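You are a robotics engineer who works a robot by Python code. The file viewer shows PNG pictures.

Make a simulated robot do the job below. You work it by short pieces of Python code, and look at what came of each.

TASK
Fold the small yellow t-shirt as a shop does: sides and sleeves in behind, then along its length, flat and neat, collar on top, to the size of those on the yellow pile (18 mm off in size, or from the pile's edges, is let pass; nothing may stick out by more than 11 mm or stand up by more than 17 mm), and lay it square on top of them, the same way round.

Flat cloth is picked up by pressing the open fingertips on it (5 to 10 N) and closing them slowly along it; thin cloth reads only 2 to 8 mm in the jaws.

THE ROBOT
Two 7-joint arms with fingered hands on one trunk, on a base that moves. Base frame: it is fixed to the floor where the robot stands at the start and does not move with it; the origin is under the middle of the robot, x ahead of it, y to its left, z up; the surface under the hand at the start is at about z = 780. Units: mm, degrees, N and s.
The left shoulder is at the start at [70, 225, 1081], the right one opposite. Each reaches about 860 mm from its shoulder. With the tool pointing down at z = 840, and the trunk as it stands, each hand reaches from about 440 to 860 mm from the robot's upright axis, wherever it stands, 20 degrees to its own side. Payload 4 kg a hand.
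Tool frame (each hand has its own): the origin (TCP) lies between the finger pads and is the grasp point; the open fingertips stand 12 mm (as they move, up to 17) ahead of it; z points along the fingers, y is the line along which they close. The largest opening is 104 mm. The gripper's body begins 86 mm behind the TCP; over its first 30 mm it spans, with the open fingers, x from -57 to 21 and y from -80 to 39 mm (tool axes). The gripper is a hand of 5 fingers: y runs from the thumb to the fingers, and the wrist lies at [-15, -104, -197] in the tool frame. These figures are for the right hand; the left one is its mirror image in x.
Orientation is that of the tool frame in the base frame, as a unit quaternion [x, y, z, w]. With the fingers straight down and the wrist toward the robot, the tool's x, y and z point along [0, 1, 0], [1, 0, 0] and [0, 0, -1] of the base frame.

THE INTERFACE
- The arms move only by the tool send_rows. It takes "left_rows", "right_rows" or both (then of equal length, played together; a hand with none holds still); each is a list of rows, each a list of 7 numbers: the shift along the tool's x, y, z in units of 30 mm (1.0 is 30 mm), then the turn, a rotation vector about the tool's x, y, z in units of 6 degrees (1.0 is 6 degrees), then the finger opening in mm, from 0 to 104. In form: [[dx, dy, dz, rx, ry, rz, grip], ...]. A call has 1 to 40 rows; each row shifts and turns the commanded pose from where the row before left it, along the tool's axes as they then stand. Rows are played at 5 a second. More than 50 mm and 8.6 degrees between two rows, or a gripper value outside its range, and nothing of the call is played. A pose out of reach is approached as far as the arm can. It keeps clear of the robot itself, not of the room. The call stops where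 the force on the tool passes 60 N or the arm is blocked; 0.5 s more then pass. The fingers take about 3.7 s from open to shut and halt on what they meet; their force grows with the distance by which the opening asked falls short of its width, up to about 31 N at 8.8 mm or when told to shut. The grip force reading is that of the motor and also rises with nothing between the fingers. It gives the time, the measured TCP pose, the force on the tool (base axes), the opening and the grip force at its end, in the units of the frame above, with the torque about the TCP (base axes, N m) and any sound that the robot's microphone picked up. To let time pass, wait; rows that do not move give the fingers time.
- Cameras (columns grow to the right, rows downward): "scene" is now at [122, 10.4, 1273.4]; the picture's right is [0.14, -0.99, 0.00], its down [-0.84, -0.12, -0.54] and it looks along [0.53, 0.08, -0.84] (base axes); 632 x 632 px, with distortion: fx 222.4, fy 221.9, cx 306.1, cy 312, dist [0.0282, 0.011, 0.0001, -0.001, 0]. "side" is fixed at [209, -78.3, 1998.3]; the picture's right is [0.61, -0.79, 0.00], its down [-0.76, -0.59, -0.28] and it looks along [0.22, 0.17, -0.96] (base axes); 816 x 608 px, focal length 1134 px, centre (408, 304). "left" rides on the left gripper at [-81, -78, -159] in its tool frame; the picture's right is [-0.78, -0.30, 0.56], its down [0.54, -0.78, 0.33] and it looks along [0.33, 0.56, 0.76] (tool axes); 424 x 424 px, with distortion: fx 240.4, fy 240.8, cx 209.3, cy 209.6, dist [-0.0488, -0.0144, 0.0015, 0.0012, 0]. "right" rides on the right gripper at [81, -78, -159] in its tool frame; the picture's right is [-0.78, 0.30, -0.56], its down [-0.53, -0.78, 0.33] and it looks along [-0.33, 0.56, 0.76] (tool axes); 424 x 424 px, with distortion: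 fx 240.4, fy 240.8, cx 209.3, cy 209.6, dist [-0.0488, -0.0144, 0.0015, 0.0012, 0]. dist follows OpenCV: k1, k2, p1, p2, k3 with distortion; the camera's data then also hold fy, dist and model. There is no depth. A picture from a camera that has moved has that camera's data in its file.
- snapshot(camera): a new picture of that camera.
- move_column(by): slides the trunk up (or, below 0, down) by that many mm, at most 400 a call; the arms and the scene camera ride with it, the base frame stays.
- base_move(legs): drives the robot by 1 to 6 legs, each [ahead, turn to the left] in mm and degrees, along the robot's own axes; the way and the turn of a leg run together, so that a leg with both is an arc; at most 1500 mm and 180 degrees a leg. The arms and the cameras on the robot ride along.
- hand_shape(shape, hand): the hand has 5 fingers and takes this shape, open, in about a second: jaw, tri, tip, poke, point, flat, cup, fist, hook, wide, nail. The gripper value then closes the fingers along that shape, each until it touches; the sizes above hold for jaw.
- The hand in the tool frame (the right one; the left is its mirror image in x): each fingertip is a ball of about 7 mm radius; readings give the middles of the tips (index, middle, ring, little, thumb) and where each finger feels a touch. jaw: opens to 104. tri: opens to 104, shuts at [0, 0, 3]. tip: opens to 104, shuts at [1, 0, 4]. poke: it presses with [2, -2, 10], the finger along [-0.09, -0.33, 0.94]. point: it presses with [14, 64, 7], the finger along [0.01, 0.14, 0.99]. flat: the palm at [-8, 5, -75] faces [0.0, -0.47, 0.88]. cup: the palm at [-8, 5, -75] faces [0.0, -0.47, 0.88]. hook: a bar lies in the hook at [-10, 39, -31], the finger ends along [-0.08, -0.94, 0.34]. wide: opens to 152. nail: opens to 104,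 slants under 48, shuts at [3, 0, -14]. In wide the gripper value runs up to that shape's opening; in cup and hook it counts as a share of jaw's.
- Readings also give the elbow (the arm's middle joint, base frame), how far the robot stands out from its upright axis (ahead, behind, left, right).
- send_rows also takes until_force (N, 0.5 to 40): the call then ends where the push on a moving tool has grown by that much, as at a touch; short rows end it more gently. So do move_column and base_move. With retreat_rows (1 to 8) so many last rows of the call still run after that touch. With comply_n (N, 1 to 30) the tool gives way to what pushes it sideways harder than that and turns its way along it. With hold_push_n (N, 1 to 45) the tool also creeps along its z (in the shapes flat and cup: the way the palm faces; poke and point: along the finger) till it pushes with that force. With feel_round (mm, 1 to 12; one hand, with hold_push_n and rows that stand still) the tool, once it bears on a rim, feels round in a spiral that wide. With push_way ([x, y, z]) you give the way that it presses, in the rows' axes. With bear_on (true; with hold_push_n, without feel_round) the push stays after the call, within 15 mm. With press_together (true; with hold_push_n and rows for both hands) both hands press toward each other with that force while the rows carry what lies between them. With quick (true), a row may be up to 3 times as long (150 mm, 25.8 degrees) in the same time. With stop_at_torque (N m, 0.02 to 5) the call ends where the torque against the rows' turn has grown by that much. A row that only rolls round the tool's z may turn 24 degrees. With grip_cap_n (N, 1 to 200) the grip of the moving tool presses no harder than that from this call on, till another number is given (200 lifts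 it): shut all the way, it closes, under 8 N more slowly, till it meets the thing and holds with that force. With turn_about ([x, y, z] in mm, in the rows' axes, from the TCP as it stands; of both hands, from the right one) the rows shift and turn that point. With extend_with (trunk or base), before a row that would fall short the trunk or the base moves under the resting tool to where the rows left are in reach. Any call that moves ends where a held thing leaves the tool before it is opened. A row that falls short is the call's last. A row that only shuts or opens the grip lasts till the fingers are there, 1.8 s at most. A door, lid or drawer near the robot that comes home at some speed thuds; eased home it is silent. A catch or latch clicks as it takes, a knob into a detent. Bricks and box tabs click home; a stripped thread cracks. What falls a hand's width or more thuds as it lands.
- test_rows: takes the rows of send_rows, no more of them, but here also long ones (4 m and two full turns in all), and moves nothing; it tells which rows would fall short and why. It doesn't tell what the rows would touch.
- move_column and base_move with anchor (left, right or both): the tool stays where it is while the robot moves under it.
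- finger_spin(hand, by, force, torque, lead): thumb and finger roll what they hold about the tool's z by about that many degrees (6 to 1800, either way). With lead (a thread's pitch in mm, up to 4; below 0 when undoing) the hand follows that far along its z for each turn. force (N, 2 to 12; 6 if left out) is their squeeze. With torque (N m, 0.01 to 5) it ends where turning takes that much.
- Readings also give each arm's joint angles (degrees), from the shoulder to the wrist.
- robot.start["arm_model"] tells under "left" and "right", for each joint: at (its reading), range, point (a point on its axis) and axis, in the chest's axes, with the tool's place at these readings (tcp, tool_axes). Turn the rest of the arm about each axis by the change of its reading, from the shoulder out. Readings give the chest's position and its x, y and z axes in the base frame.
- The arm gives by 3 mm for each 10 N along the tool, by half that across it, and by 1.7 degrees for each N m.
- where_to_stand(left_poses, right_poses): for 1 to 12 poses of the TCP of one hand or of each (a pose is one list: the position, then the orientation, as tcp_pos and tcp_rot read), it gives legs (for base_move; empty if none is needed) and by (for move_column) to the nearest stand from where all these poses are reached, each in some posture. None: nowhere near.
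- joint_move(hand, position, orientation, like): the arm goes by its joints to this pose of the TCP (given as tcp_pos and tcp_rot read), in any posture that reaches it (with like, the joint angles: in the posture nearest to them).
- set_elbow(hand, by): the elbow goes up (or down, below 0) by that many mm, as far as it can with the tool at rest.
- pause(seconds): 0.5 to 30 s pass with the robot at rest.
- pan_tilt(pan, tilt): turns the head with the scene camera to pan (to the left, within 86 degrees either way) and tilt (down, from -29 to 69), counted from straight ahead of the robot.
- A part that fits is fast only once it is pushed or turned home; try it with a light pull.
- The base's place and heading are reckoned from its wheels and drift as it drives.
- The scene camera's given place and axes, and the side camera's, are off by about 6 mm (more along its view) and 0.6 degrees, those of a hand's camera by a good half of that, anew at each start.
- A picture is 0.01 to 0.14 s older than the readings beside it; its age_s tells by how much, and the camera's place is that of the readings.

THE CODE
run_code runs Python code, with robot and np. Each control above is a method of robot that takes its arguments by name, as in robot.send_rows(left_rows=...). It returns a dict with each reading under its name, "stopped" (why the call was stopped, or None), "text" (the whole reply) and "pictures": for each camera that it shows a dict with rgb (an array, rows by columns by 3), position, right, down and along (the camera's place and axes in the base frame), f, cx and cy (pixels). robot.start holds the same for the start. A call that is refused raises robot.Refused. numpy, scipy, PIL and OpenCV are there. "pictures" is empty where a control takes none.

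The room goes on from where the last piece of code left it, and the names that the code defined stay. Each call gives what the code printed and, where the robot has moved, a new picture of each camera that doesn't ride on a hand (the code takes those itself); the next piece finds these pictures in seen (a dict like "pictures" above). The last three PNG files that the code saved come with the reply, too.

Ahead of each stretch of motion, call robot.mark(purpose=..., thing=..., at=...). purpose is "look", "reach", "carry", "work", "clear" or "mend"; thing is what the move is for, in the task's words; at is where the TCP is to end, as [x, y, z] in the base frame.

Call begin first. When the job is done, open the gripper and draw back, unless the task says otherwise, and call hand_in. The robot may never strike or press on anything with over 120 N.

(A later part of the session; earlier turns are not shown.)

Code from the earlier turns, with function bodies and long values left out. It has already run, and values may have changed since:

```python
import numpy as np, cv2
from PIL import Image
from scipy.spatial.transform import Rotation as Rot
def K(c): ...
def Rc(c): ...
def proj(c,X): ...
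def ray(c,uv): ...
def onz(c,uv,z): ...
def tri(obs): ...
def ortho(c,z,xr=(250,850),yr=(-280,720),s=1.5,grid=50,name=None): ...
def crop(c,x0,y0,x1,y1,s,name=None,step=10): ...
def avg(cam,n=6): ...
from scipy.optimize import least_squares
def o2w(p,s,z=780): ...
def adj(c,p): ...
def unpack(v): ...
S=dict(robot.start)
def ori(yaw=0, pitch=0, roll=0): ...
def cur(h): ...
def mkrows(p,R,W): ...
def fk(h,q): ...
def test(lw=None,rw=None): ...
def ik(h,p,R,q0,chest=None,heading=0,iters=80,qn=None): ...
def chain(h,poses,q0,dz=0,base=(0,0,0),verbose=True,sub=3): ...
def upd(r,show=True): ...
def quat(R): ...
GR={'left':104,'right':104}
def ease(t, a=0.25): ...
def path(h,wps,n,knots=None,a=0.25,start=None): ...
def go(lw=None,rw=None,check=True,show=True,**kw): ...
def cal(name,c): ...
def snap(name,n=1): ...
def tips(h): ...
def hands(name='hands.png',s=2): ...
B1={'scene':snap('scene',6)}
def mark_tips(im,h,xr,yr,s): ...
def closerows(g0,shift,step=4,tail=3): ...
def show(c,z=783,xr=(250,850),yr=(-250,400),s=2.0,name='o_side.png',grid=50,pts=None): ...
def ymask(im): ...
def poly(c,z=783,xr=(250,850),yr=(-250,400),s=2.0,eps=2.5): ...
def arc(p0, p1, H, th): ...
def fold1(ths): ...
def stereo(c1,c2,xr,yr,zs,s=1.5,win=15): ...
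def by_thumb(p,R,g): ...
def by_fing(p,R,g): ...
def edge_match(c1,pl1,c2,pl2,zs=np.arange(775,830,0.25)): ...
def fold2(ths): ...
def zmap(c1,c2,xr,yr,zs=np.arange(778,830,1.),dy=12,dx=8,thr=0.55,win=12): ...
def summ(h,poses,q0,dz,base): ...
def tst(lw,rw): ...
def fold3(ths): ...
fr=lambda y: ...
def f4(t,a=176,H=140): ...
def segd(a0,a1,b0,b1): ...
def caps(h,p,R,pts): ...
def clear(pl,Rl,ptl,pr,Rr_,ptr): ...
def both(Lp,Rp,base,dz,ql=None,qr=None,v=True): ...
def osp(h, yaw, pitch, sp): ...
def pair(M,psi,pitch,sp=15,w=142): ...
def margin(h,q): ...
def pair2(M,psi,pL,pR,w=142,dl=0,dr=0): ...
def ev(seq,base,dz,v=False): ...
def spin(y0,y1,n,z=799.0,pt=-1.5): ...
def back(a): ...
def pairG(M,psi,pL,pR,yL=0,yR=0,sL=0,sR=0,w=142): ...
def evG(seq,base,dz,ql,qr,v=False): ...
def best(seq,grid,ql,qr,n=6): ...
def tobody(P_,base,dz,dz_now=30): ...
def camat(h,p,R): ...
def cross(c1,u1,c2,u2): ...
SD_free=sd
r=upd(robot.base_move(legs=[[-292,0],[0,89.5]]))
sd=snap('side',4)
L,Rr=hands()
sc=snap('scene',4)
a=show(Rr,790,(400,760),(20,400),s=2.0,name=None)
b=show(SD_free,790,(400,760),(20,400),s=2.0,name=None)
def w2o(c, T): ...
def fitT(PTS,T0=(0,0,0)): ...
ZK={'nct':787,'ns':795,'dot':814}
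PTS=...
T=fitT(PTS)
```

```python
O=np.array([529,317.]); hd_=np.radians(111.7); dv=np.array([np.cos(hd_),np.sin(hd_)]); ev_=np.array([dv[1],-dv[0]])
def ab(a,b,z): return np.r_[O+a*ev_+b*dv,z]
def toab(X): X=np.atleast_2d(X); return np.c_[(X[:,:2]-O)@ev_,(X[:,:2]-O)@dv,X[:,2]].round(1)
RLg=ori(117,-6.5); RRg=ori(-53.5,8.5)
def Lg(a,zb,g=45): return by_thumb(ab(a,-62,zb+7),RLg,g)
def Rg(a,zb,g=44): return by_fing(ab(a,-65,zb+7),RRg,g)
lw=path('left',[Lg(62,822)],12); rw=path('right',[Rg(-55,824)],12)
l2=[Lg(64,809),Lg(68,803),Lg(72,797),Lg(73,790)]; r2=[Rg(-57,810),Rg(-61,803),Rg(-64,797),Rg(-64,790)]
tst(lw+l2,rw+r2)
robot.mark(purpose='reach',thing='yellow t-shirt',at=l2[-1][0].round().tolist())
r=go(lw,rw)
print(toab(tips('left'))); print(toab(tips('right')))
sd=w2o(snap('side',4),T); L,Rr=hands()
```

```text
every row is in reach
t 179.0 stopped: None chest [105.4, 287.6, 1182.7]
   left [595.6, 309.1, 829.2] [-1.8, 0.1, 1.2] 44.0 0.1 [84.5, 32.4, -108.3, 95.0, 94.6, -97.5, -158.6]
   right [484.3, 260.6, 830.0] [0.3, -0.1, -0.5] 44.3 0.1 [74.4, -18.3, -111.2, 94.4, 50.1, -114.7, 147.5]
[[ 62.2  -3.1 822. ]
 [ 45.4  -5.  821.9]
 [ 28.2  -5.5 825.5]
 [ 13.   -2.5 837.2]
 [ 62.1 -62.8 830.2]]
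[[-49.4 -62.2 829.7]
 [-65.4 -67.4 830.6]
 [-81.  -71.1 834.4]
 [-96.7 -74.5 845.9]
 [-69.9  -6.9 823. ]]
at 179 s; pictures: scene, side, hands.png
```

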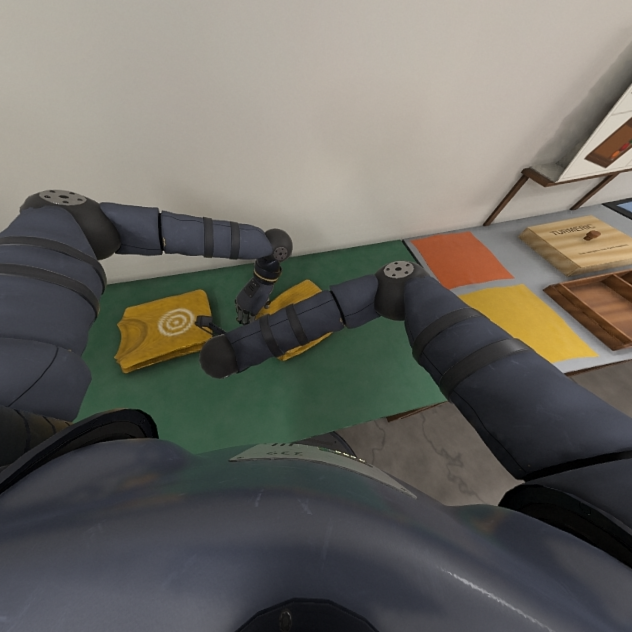

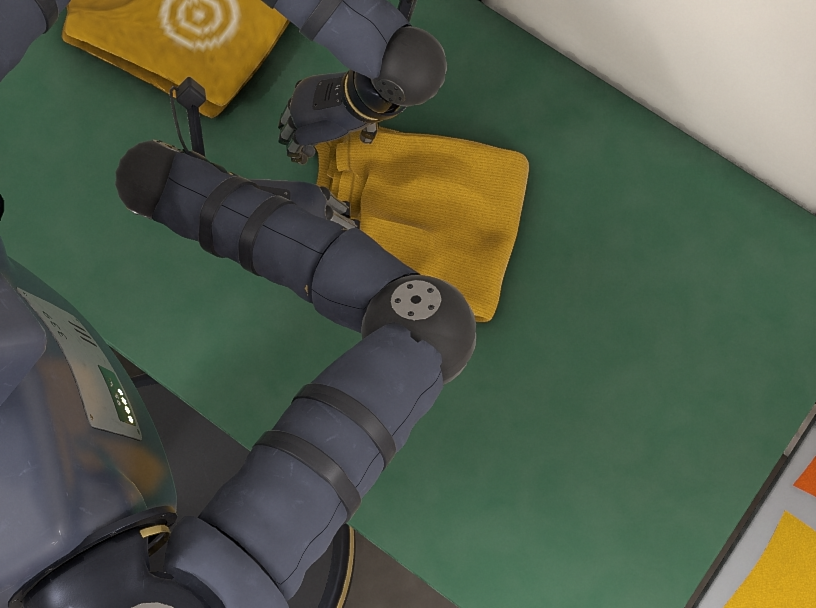

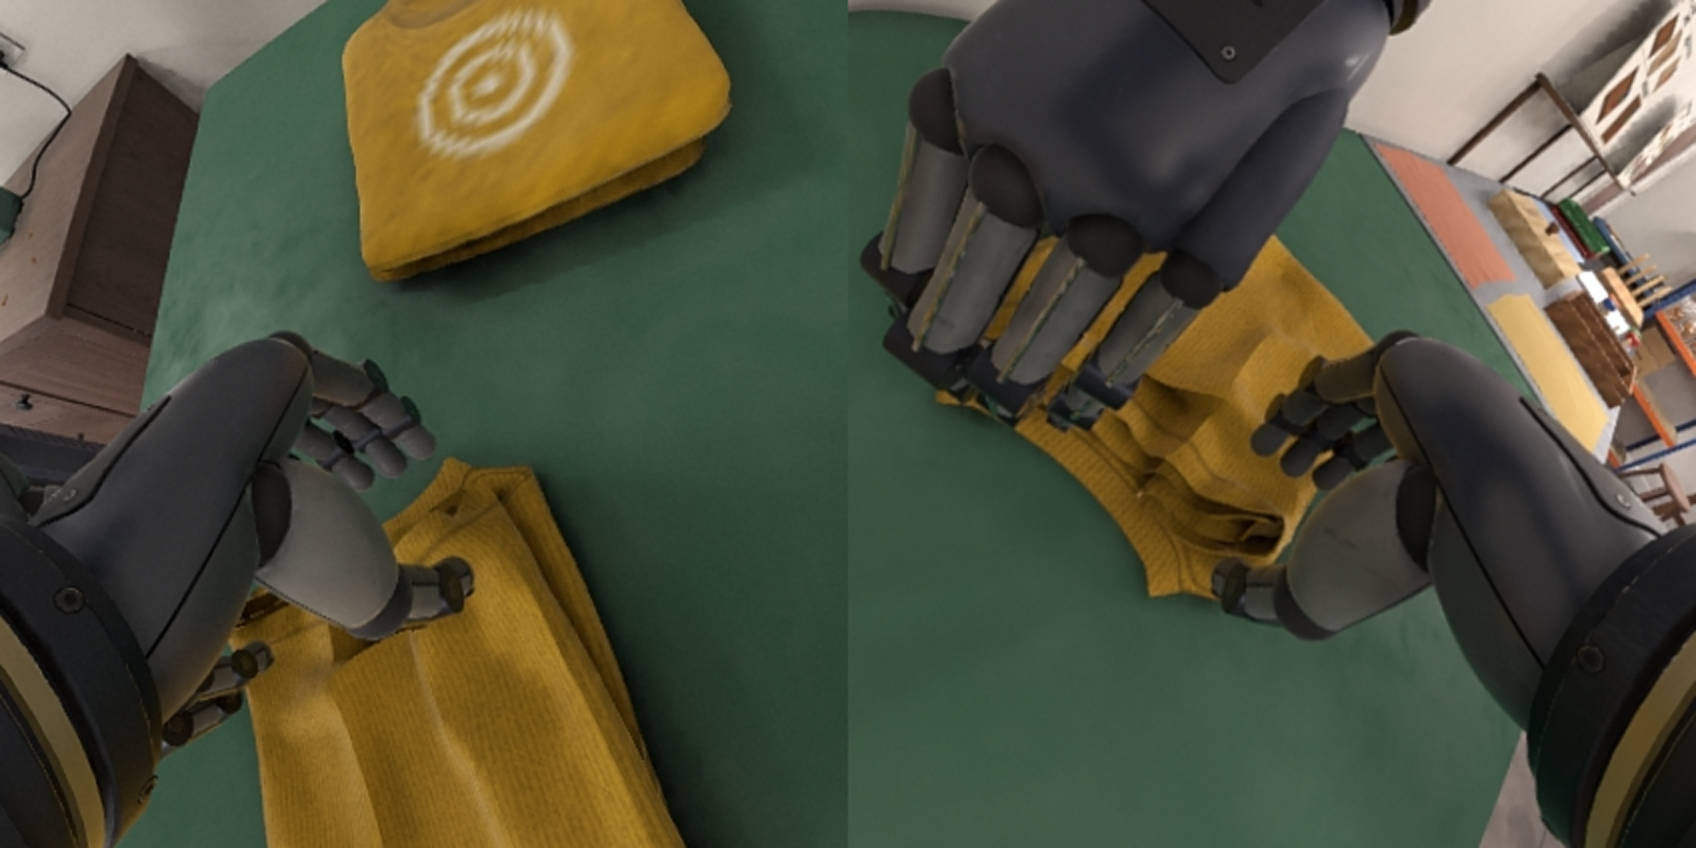

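```python
B1['left_pile4']=L
l2=[Lg(62,815),Lg(63,809),Lg(66,804),Lg(70,800),Lg(73,797),Lg(74,794),Lg(74,792)]
r2=[Rg(-55,816),Rg(-56,810),Rg(-59,805),Rg(-62,800),Rg(-64,797),Rg(-64,794),Rg(-64,792)]
r=go(l2,r2)
print(toab(tips('left'))); print(toab(tips('right')))
sd=w2o(snap('side',4),T); L=snap('left',3);Rr=snap('right',3)
Image.fromarray(np.hstack([crop(L,130,170,330,370,4),crop(Rr,90,150,290,350,4)])).save('a.png')
```

```text
t 180.9 stopped: None chest [105.4, 287.4, 1182.0]
   left [607.7, 313.4, 798.8] [-1.7, 0.3, 2.5] 44.3 0.0 [81.7, 31.3, -109.6, 90.2, 92.1, -95.5, -161.5]
   right [476.1, 256.2, 799.0] [-0.4, 0.7, 1.1] 44.3 0.1 [68.5, -17.1, -112.8, 92.9, 44.3, -115.3, 146.4]
[[ 75.   -3.5 791.9]
 [ 58.2  -5.5 791.6]
 [ 41.1  -5.9 795.1]
 [ 25.8  -3.1 806.8]
 [ 74.9 -63.3 799.6]]
[[ -58.7  -63.2  798.8]
 [ -74.6  -68.5  799.9]
 [ -90.2  -72.1  803.8]
 [-105.8  -75.5  815.4]
 [ -79.2   -8.   791.9]]
at 181 s; pictures: scene, side, a.png
```

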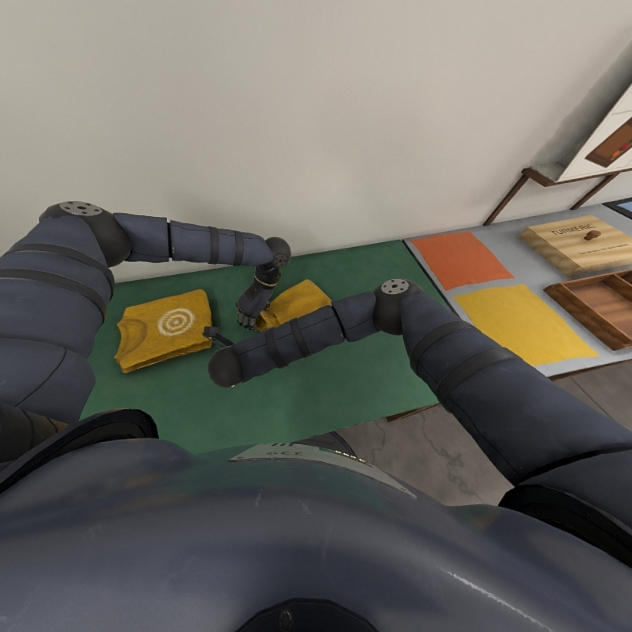

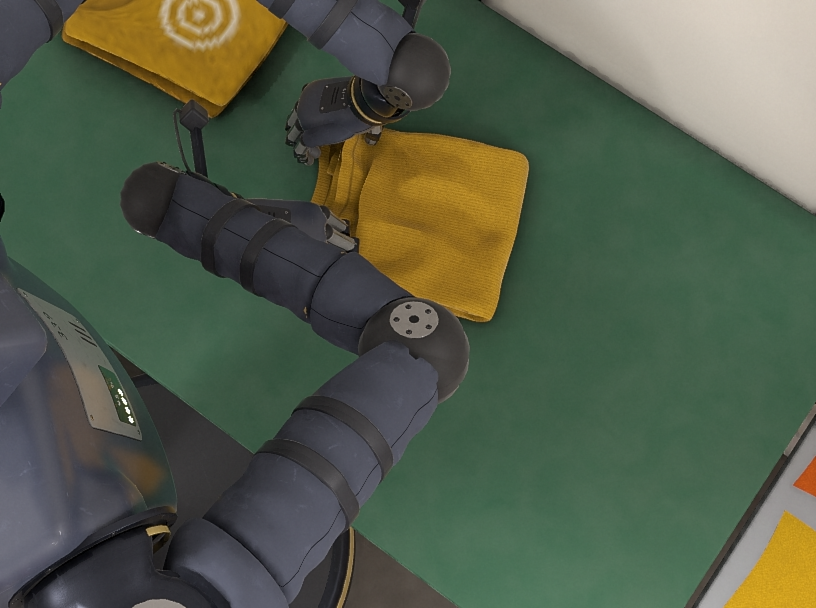

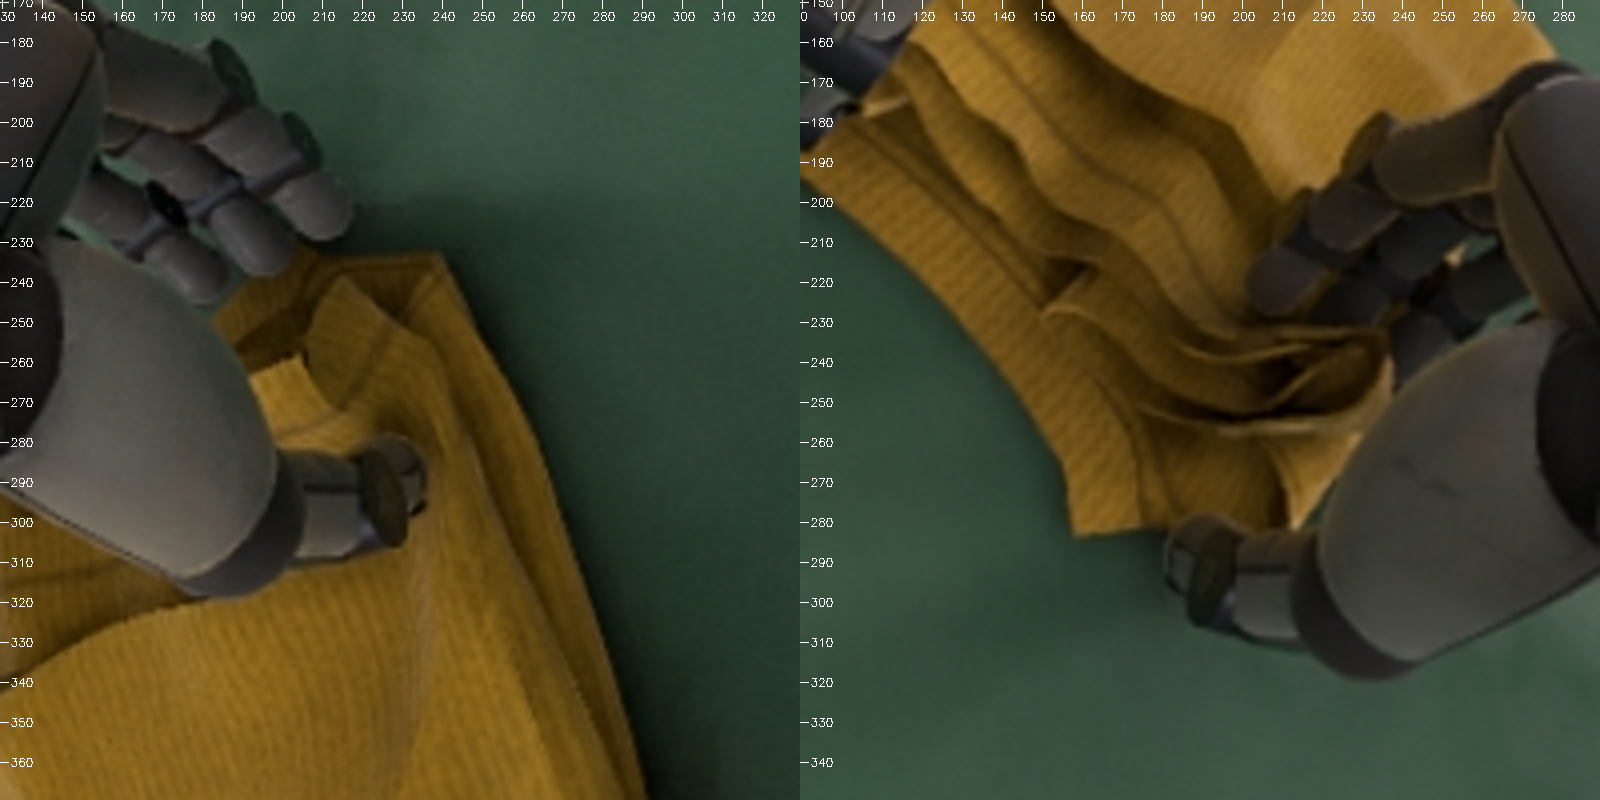

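```python
r=upd(robot.send_rows(left_rows=[[0,0,0,0,0,0,45]]*6,right_rows=[[0,0,0,0,0,0,44]]*6,hold_push_n=8))
print(toab(tips('left'))); print(toab(tips('right'))); print(S['left_ft_torque'],S['right_ft_torque'])
print([l for l in r['text'].split('\n') if 'touch' in l or 'mean' in l])
L=snap('left',3);Rr=snap('right',3)
Image.fromarray(np.hstack([crop(L,130,170,330,370,4),crop(Rr,90,150,290,350,4)])).save('a.png')
```

```text
t 182.7 stopped: None chest [104.1, 287.7, 1182.1]
   left [607.4, 313.5, 795.4] [-0.8, 1.5, 6.8] 45.1 0.0 [81.2, 31.1, -109.6, 89.6, 91.8, -95.2, -161.8]
   right [475.7, 256.4, 796.5] [-0.6, 1.0, 7.5] 41.9 0.2 [68.2, -16.9, -113.0, 92.7, 43.9, -114.8, 146.4]
[[ 74.8  -3.3 788.4]
 [ 58.2  -4.5 789.9]
 [ 40.8  -5.7 791.6]
 [ 25.6  -2.9 803.2]
 [ 74.5 -63.2 795.4]]
[[ -59.1  -63.   796. ]
 [ -74.9  -68.1  797.3]
 [ -90.5  -71.8  801.1]
 [-106.1  -75.2  812.6]
 [ -79.5   -7.7  789.5]]
[-0.14, 0.09, -0.03] [0.22, 0.0, -0.07]
['left_mean force: [-0.94, 1.07, 4.08]', 'right_mean force: [-0.53, 0.62, 5.83]', 'right_touch: [-, -, -, -, [4.4, -32.5, 12.7]]']
at 183 s; pictures: scene, side, a.png
```

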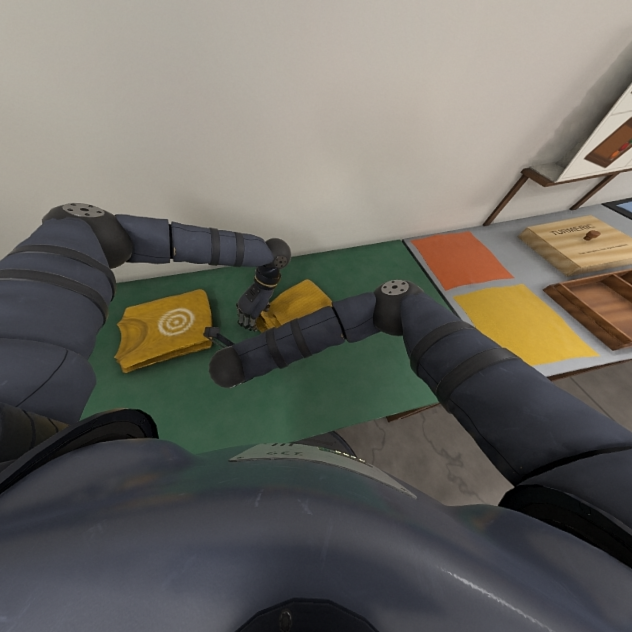

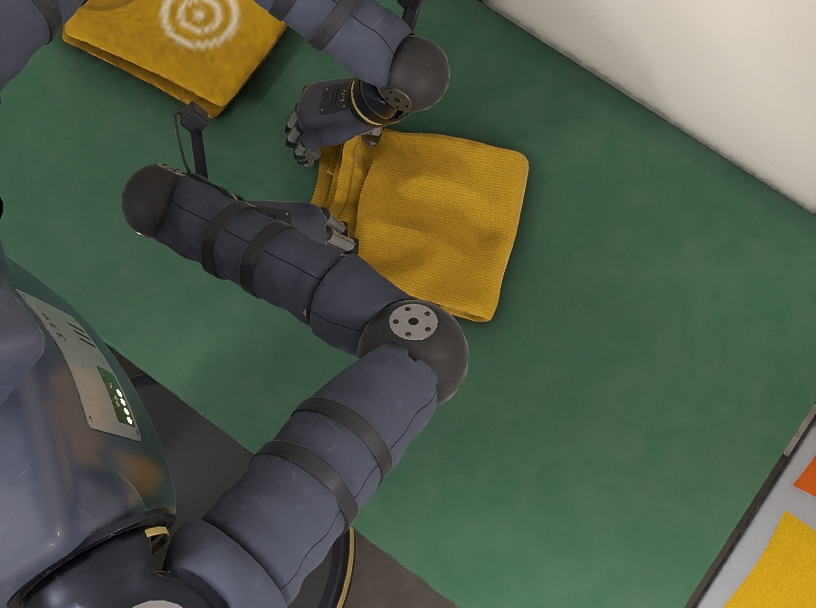

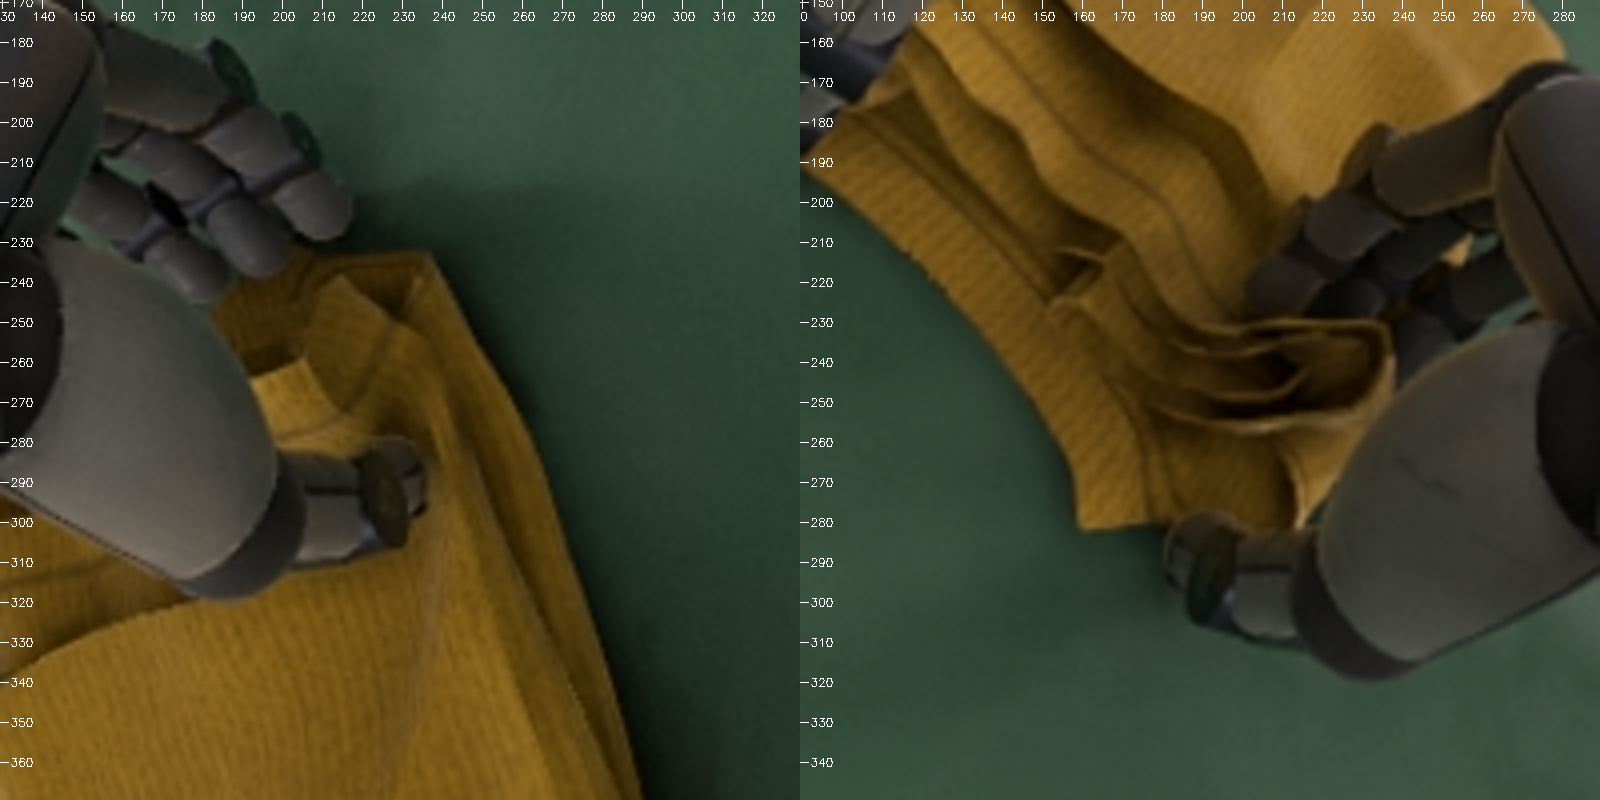

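```python
robot.mark(purpose='work',thing='yellow t-shirt',at=[614,299,797])
gl=[41,37,33,29,25]; 
lrows=[[0,-2/30,0,0,0,0,g] for g in gl]; rrows=[[0,2/30,0,0,0,0,g-1] for g in gl]
r=upd(robot.send_rows(left_rows=lrows,right_rows=rrows,hold_push_n=7,grip_cap_n=15))
GR['left']=25;GR['right']=24
print(toab(tips('left'))); print(toab(tips('right')))
L=snap('left',3);Rr=snap('right',3)
Image.fromarray(np.hstack([crop(L,130,170,330,370,4),crop(Rr,90,150,290,350,4)])).save('a.png')
```

```text
t 184.3 stopped: None chest [104.1, 287.8, 1182.2]
   left [611.5, 305.0, 794.7] [-2.1, 1.8, 7.7] 20.2 2.9 [81.0, 29.5, -109.2, 87.4, 92.0, -95.5, -162.4]
   right [482.1, 247.7, 795.4] [0.6, 0.2, 4.3] 19.4 4.2 [68.7, -15.9, -113.2, 92.7, 43.4, -114.1, 145.7]
[[ 77.9 -27.4 789.7]
 [ 59.8 -25.9 790.4]
 [ 44.5 -30.3 792. ]
 [ 27.8 -28.5 805.7]
 [ 74.2 -49.6 795.8]]
[[ -60.3  -56.8  794.3]
 [ -75.7  -63.9  794.3]
 [ -92.9  -66.9  796.5]
 [-107.6  -69.5  809.6]
 [ -71.3  -39.7  794.2]]
at 185 s; pictures: scene, side, a.png
```

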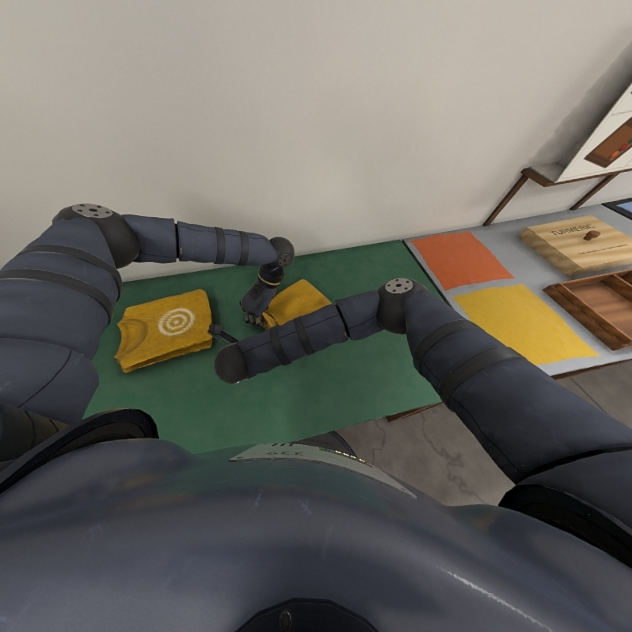

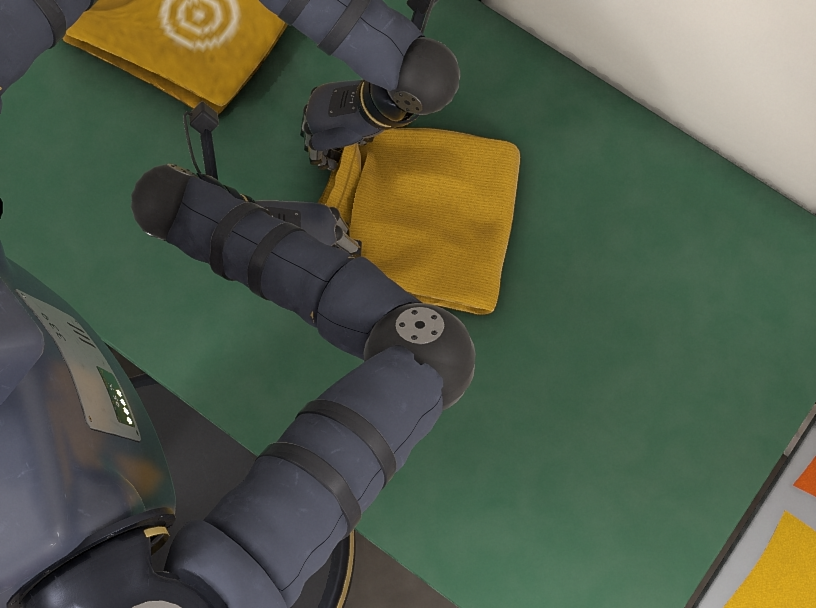

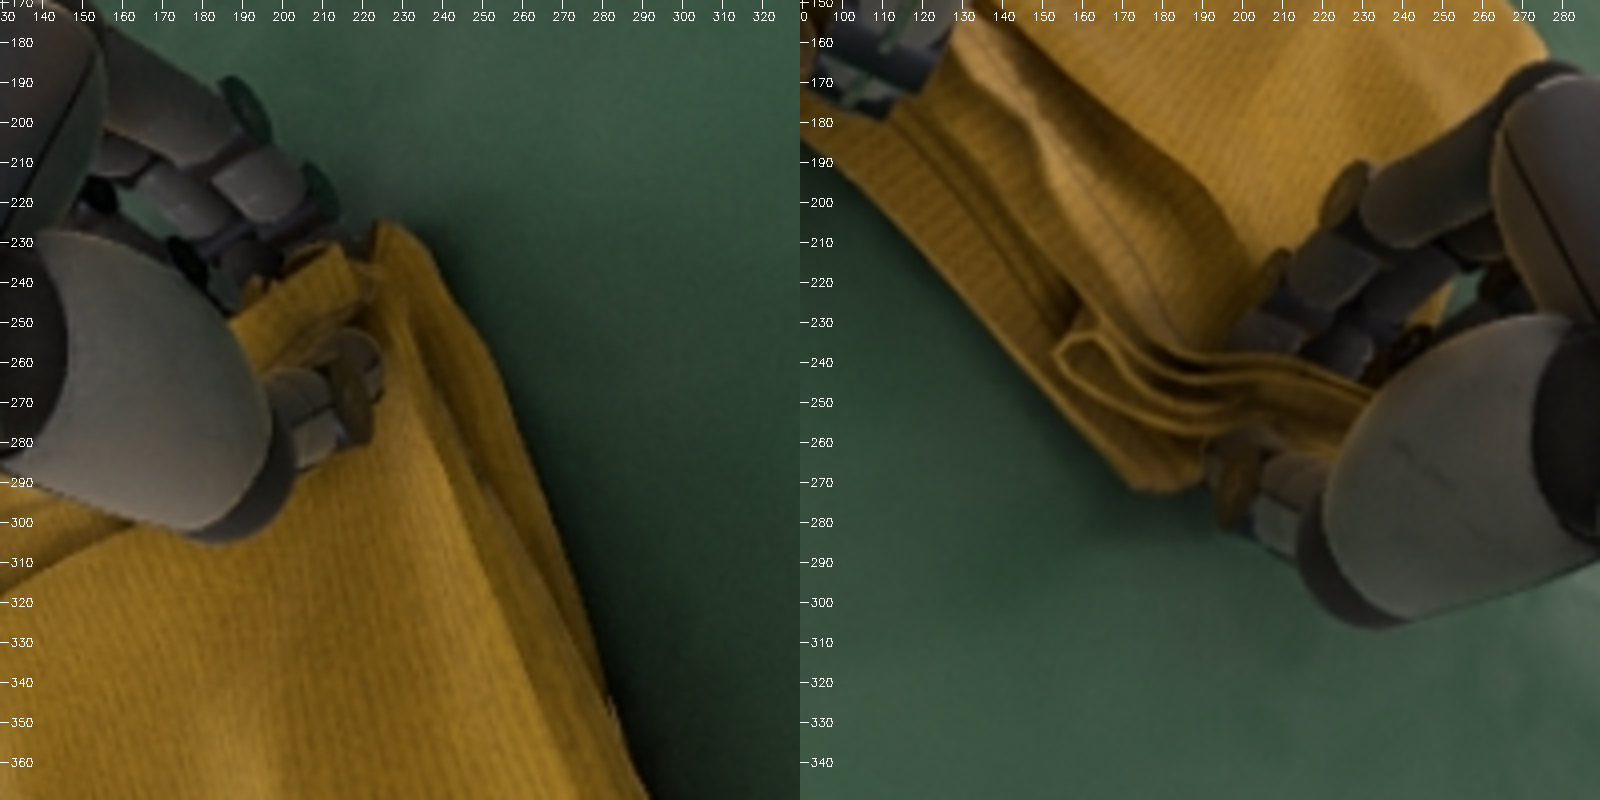

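```python
rows=[[0,0,0,0,0,0,g] for g in (16,10,4,0,0,0)]
r=upd(robot.send_rows(left_rows=rows,right_rows=rows,hold_push_n=6,grip_cap_n=15))
GR['left']=0;GR['right']=0
print(toab(tips('left'))); print(toab(tips('right')))
pl,Rl=cur('left');pr,Rq=cur('right')
robot.mark(purpose='carry',thing='yellow t-shirt',at=[556,428,1075])
lw=path('left',[(pl+[0,0,38],ori(117,-7),0)],6); rw=path('right',[(pr+[0,0,38],ori(-54,6),0)],6)
r=go(lw,rw)
L=snap('left',3);Rr=snap('right',3)
Image.fromarray(np.hstack([crop(L,130,170,330,370,4),crop(Rr,90,150,290,350,4)])).save('a.png')
sc=snap('scene',4); crop(sc,200,240,350,370,7,'b.png')
```

```text
t 187.5 stopped: None chest [104.1, 287.4, 1182.1]
   left [612.1, 303.9, 795.6] [-1.7, 0.3, 5.8] 10.5 15.1 [81.0, 29.5, -109.1, 87.5, 92.0, -95.5, -162.4]
   right [482.9, 247.2, 796.0] [0.8, 0.5, 6.8] 8.4 14.8 [68.8, -15.9, -113.2, 92.7, 43.4, -114.1, 145.6]
[[ 77.7 -32.6 791.4]
 [ 61.1 -32.9 790.7]
 [ 45.1 -38.  793.5]
 [ 28.4 -36.3 806.2]
 [ 72.6 -50.3 795.5]]
[[ -61.   -57.4  793.9]
 [ -76.2  -62.8  795.2]
 [ -93.5  -62.5  796.2]
 [-107.4  -64.8  809.3]
 [ -69.5  -41.7  793.6]]
t 189.2 stopped: None chest [105.4, 287.5, 1182.5]
   left [612.4, 304.1, 829.7] [-0.7, -0.2, -0.5] 10.0 15.0 [84.3, 31.3, -107.6, 90.8, 94.4, -98.3, -161.6]
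   right [482.8, 247.1, 830.6] [0.1, -0.7, -1.8] 7.8 14.7 [72.7, -14.1, -108.4, 97.4, 48.0, -115.4, 145.6]
at 190 s; pictures: scene, side, a.png, b.png
```

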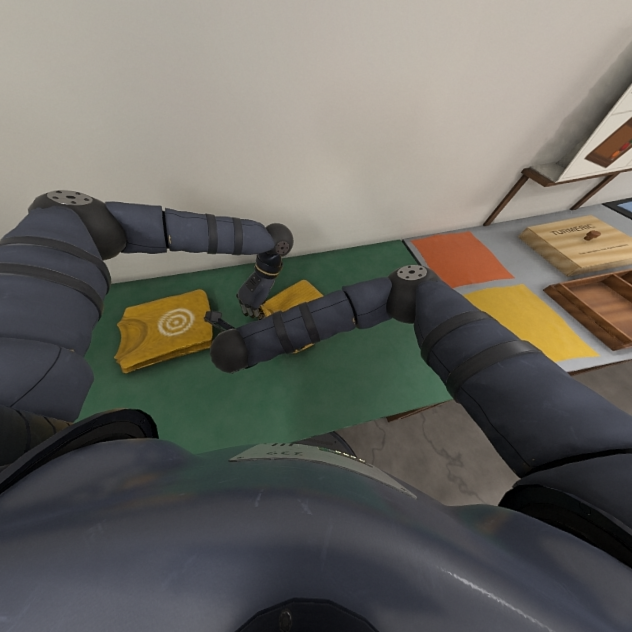

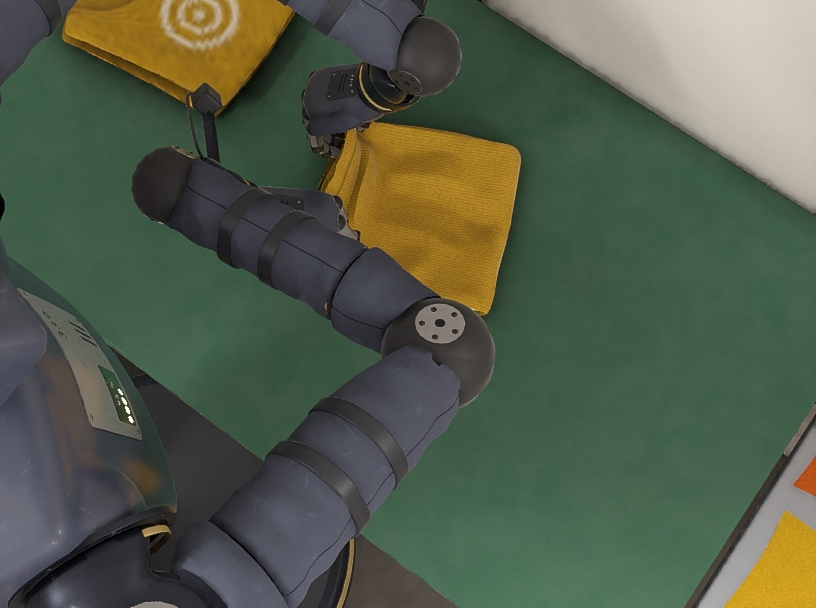

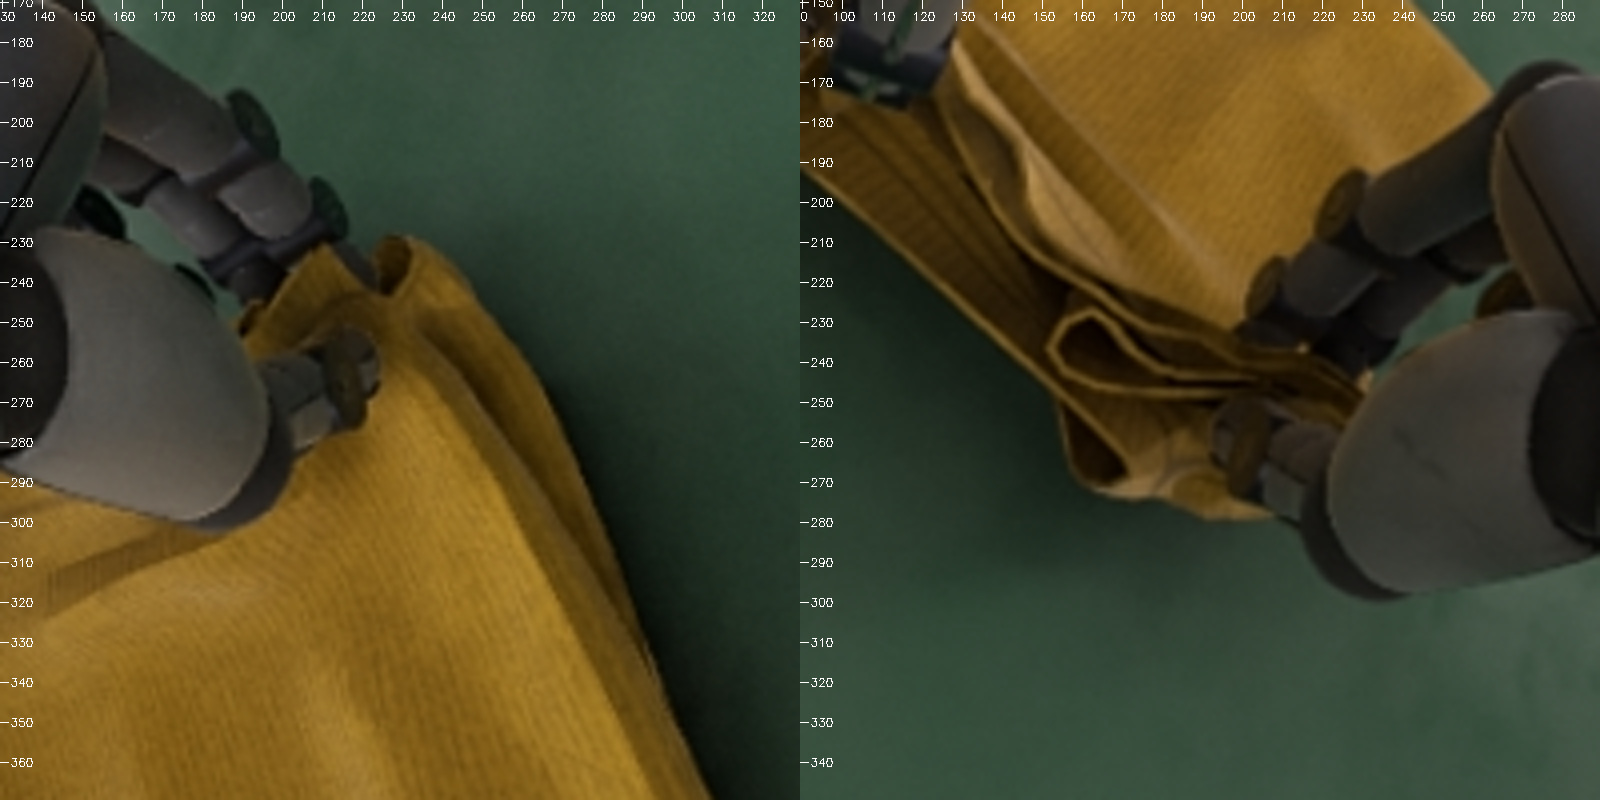

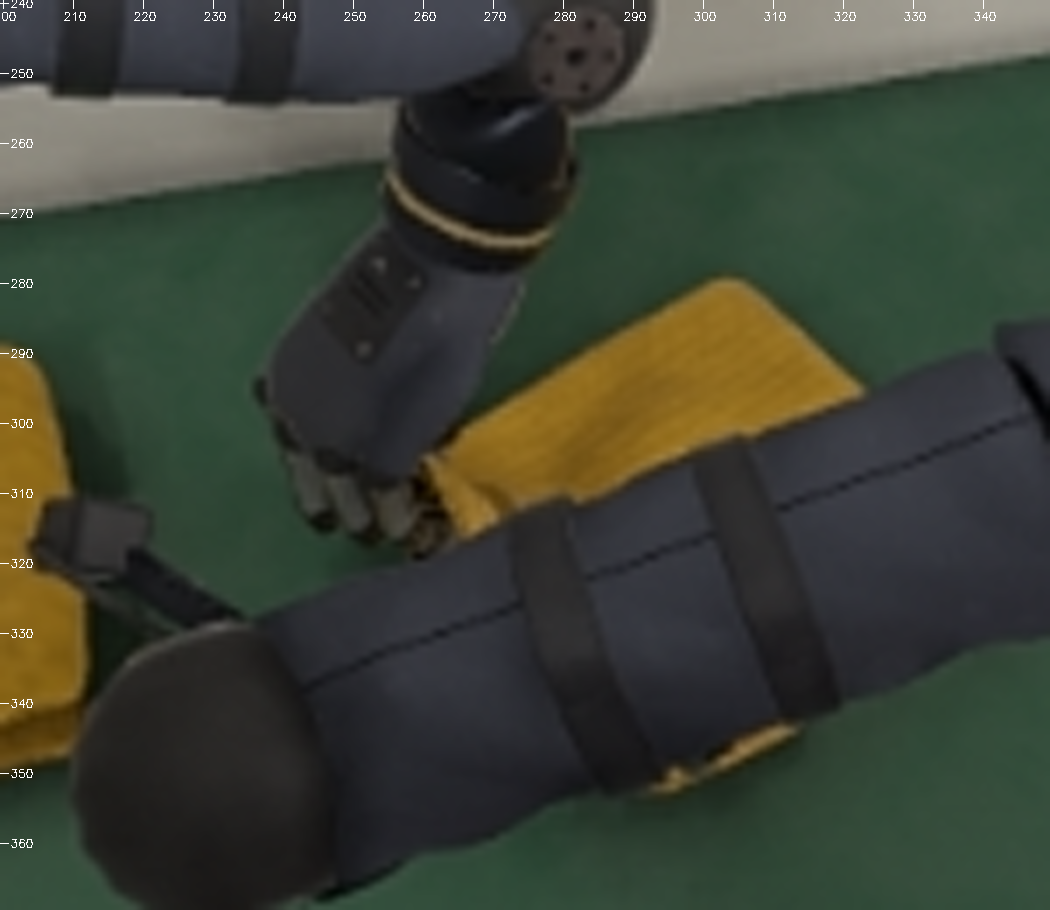

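```python
def PP(M,psi,pL,pR,yL=183,yR=8,w=141.6):
    a,b=pairG(M,psi,pL,pR,yL,yR,0,0,w); return (a[0],a[1],0),(b[0],b[1],0)
def path2(wps,n,knots=None,a=0.25):
    return path('left',[w[0] for w in wps],n,knots,a),path('right',[w[1] for w in wps],n,knots,a)
w1=PP((562,245,940),-62,-8,0,183,9)
lw,rw=path2([w1],12)
l2,r2=zip(*[PP((575,225,1020),-56,-8,-3,183,7),PP((575,225,1080),-45,-6,-3,183,5)])
tst(lw+list(l2),rw+list(r2))
r=go(lw,rw)
L,Rr=hands()
```

```text
every row is in reach
t 196.2 stopped: None chest [105.5, 287.5, 1184.0]
   left [624.8, 278.0, 940.5] [0.1, 2.0, -1.6] 10.0 14.6 [96.4, 29.9, -105.0, 90.1, 106.4, -105.1, -158.3]
   right [499.5, 211.3, 939.4] [-0.4, -0.5, -0.9] 7.8 14.9 [85.8, -4.2, -95.4, 107.6, 61.3, -115.4, 139.4]
at 197 s; pictures: scene, side, hands.png
```

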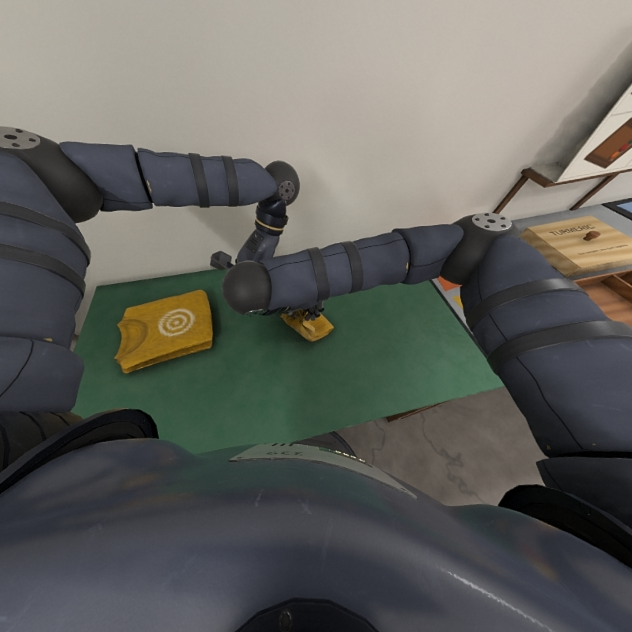

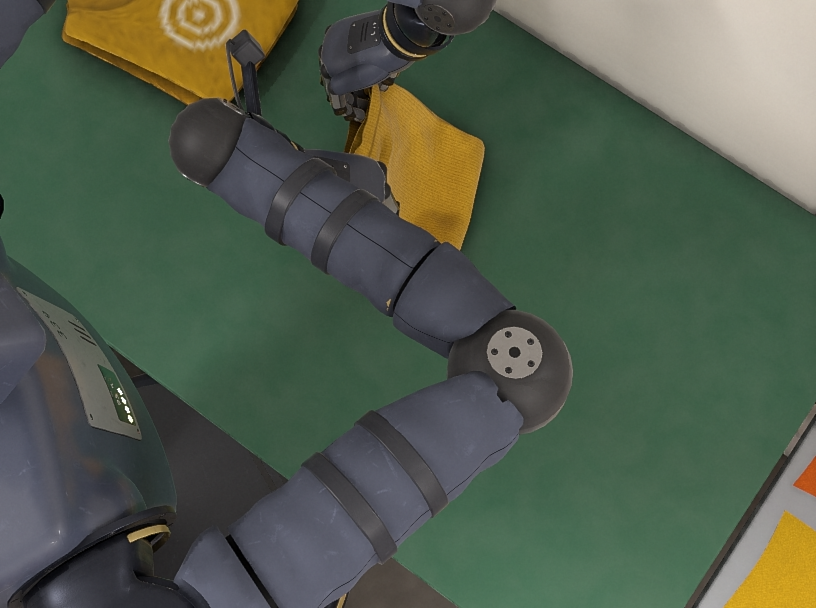

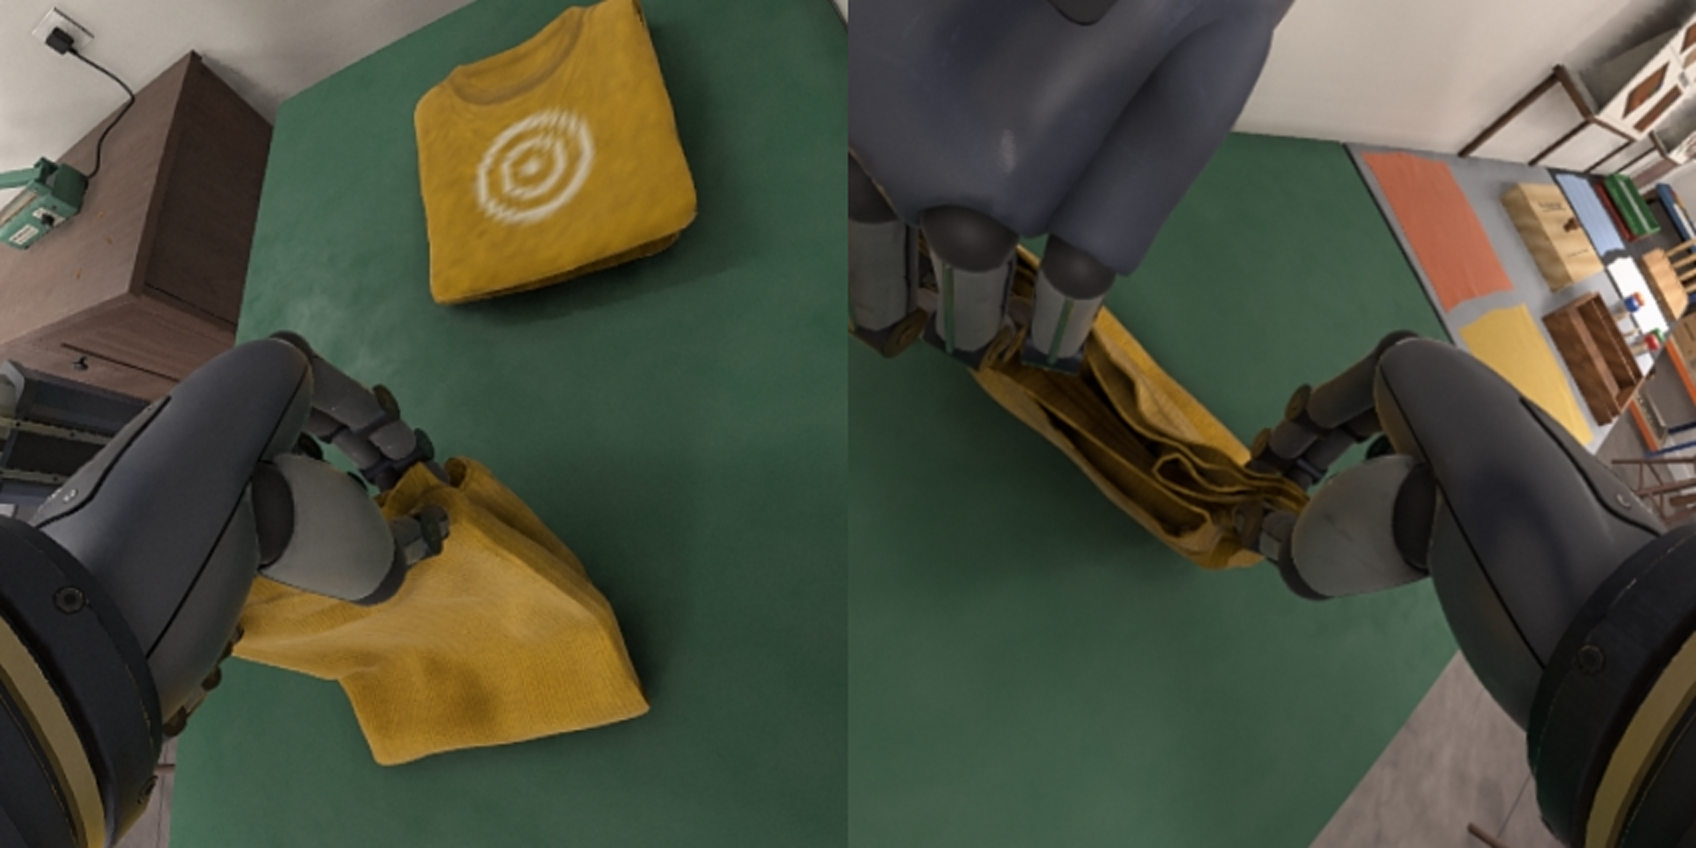

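```python
B1['left_pile5']=L
wps=[PP((572,222,1020),-58,-8,-3,183,8),PP((570,185,1075),-38,-5,-3,183,6),PP((510,60,1088),5,-2,-4,183,4),PP((425,-28,1088),39,2,-5,183,3)]
lw,rw=path2(wps,38,knots=[0,0.17,0.36,0.7,1],a=0.15)
tst(lw,rw)
r=go(lw,rw)
L,Rr=hands(); print(S['right_elbow'],S['left_elbow'],S['stands out'])
sd=w2o(snap('side',4),T); sc=snap('scene',4)
```

```text
every row is in reach
t 207.6 stopped: None chest [105.3, 287.4, 1183.0]
   left [380.2, 26.8, 1086.9] [1.8, -0.7, 0.7] 4.9 15.0 [112.6, 9.0, -97.3, 98.0, 135.6, -51.2, -40.0]
   right [470.1, -82.5, 1088.1] [-0.3, 1.0, -1.4] 4.3 14.8 [101.1, 62.4, -83.6, 109.4, 109.0, -72.9, -15.0]
[141.0, -272.0, 1218.0] [548.0, 391.0, 1307.0] [540.0, 270.0, 310.0, 580.0]
at 209 s; pictures: scene, side, hands.png
```

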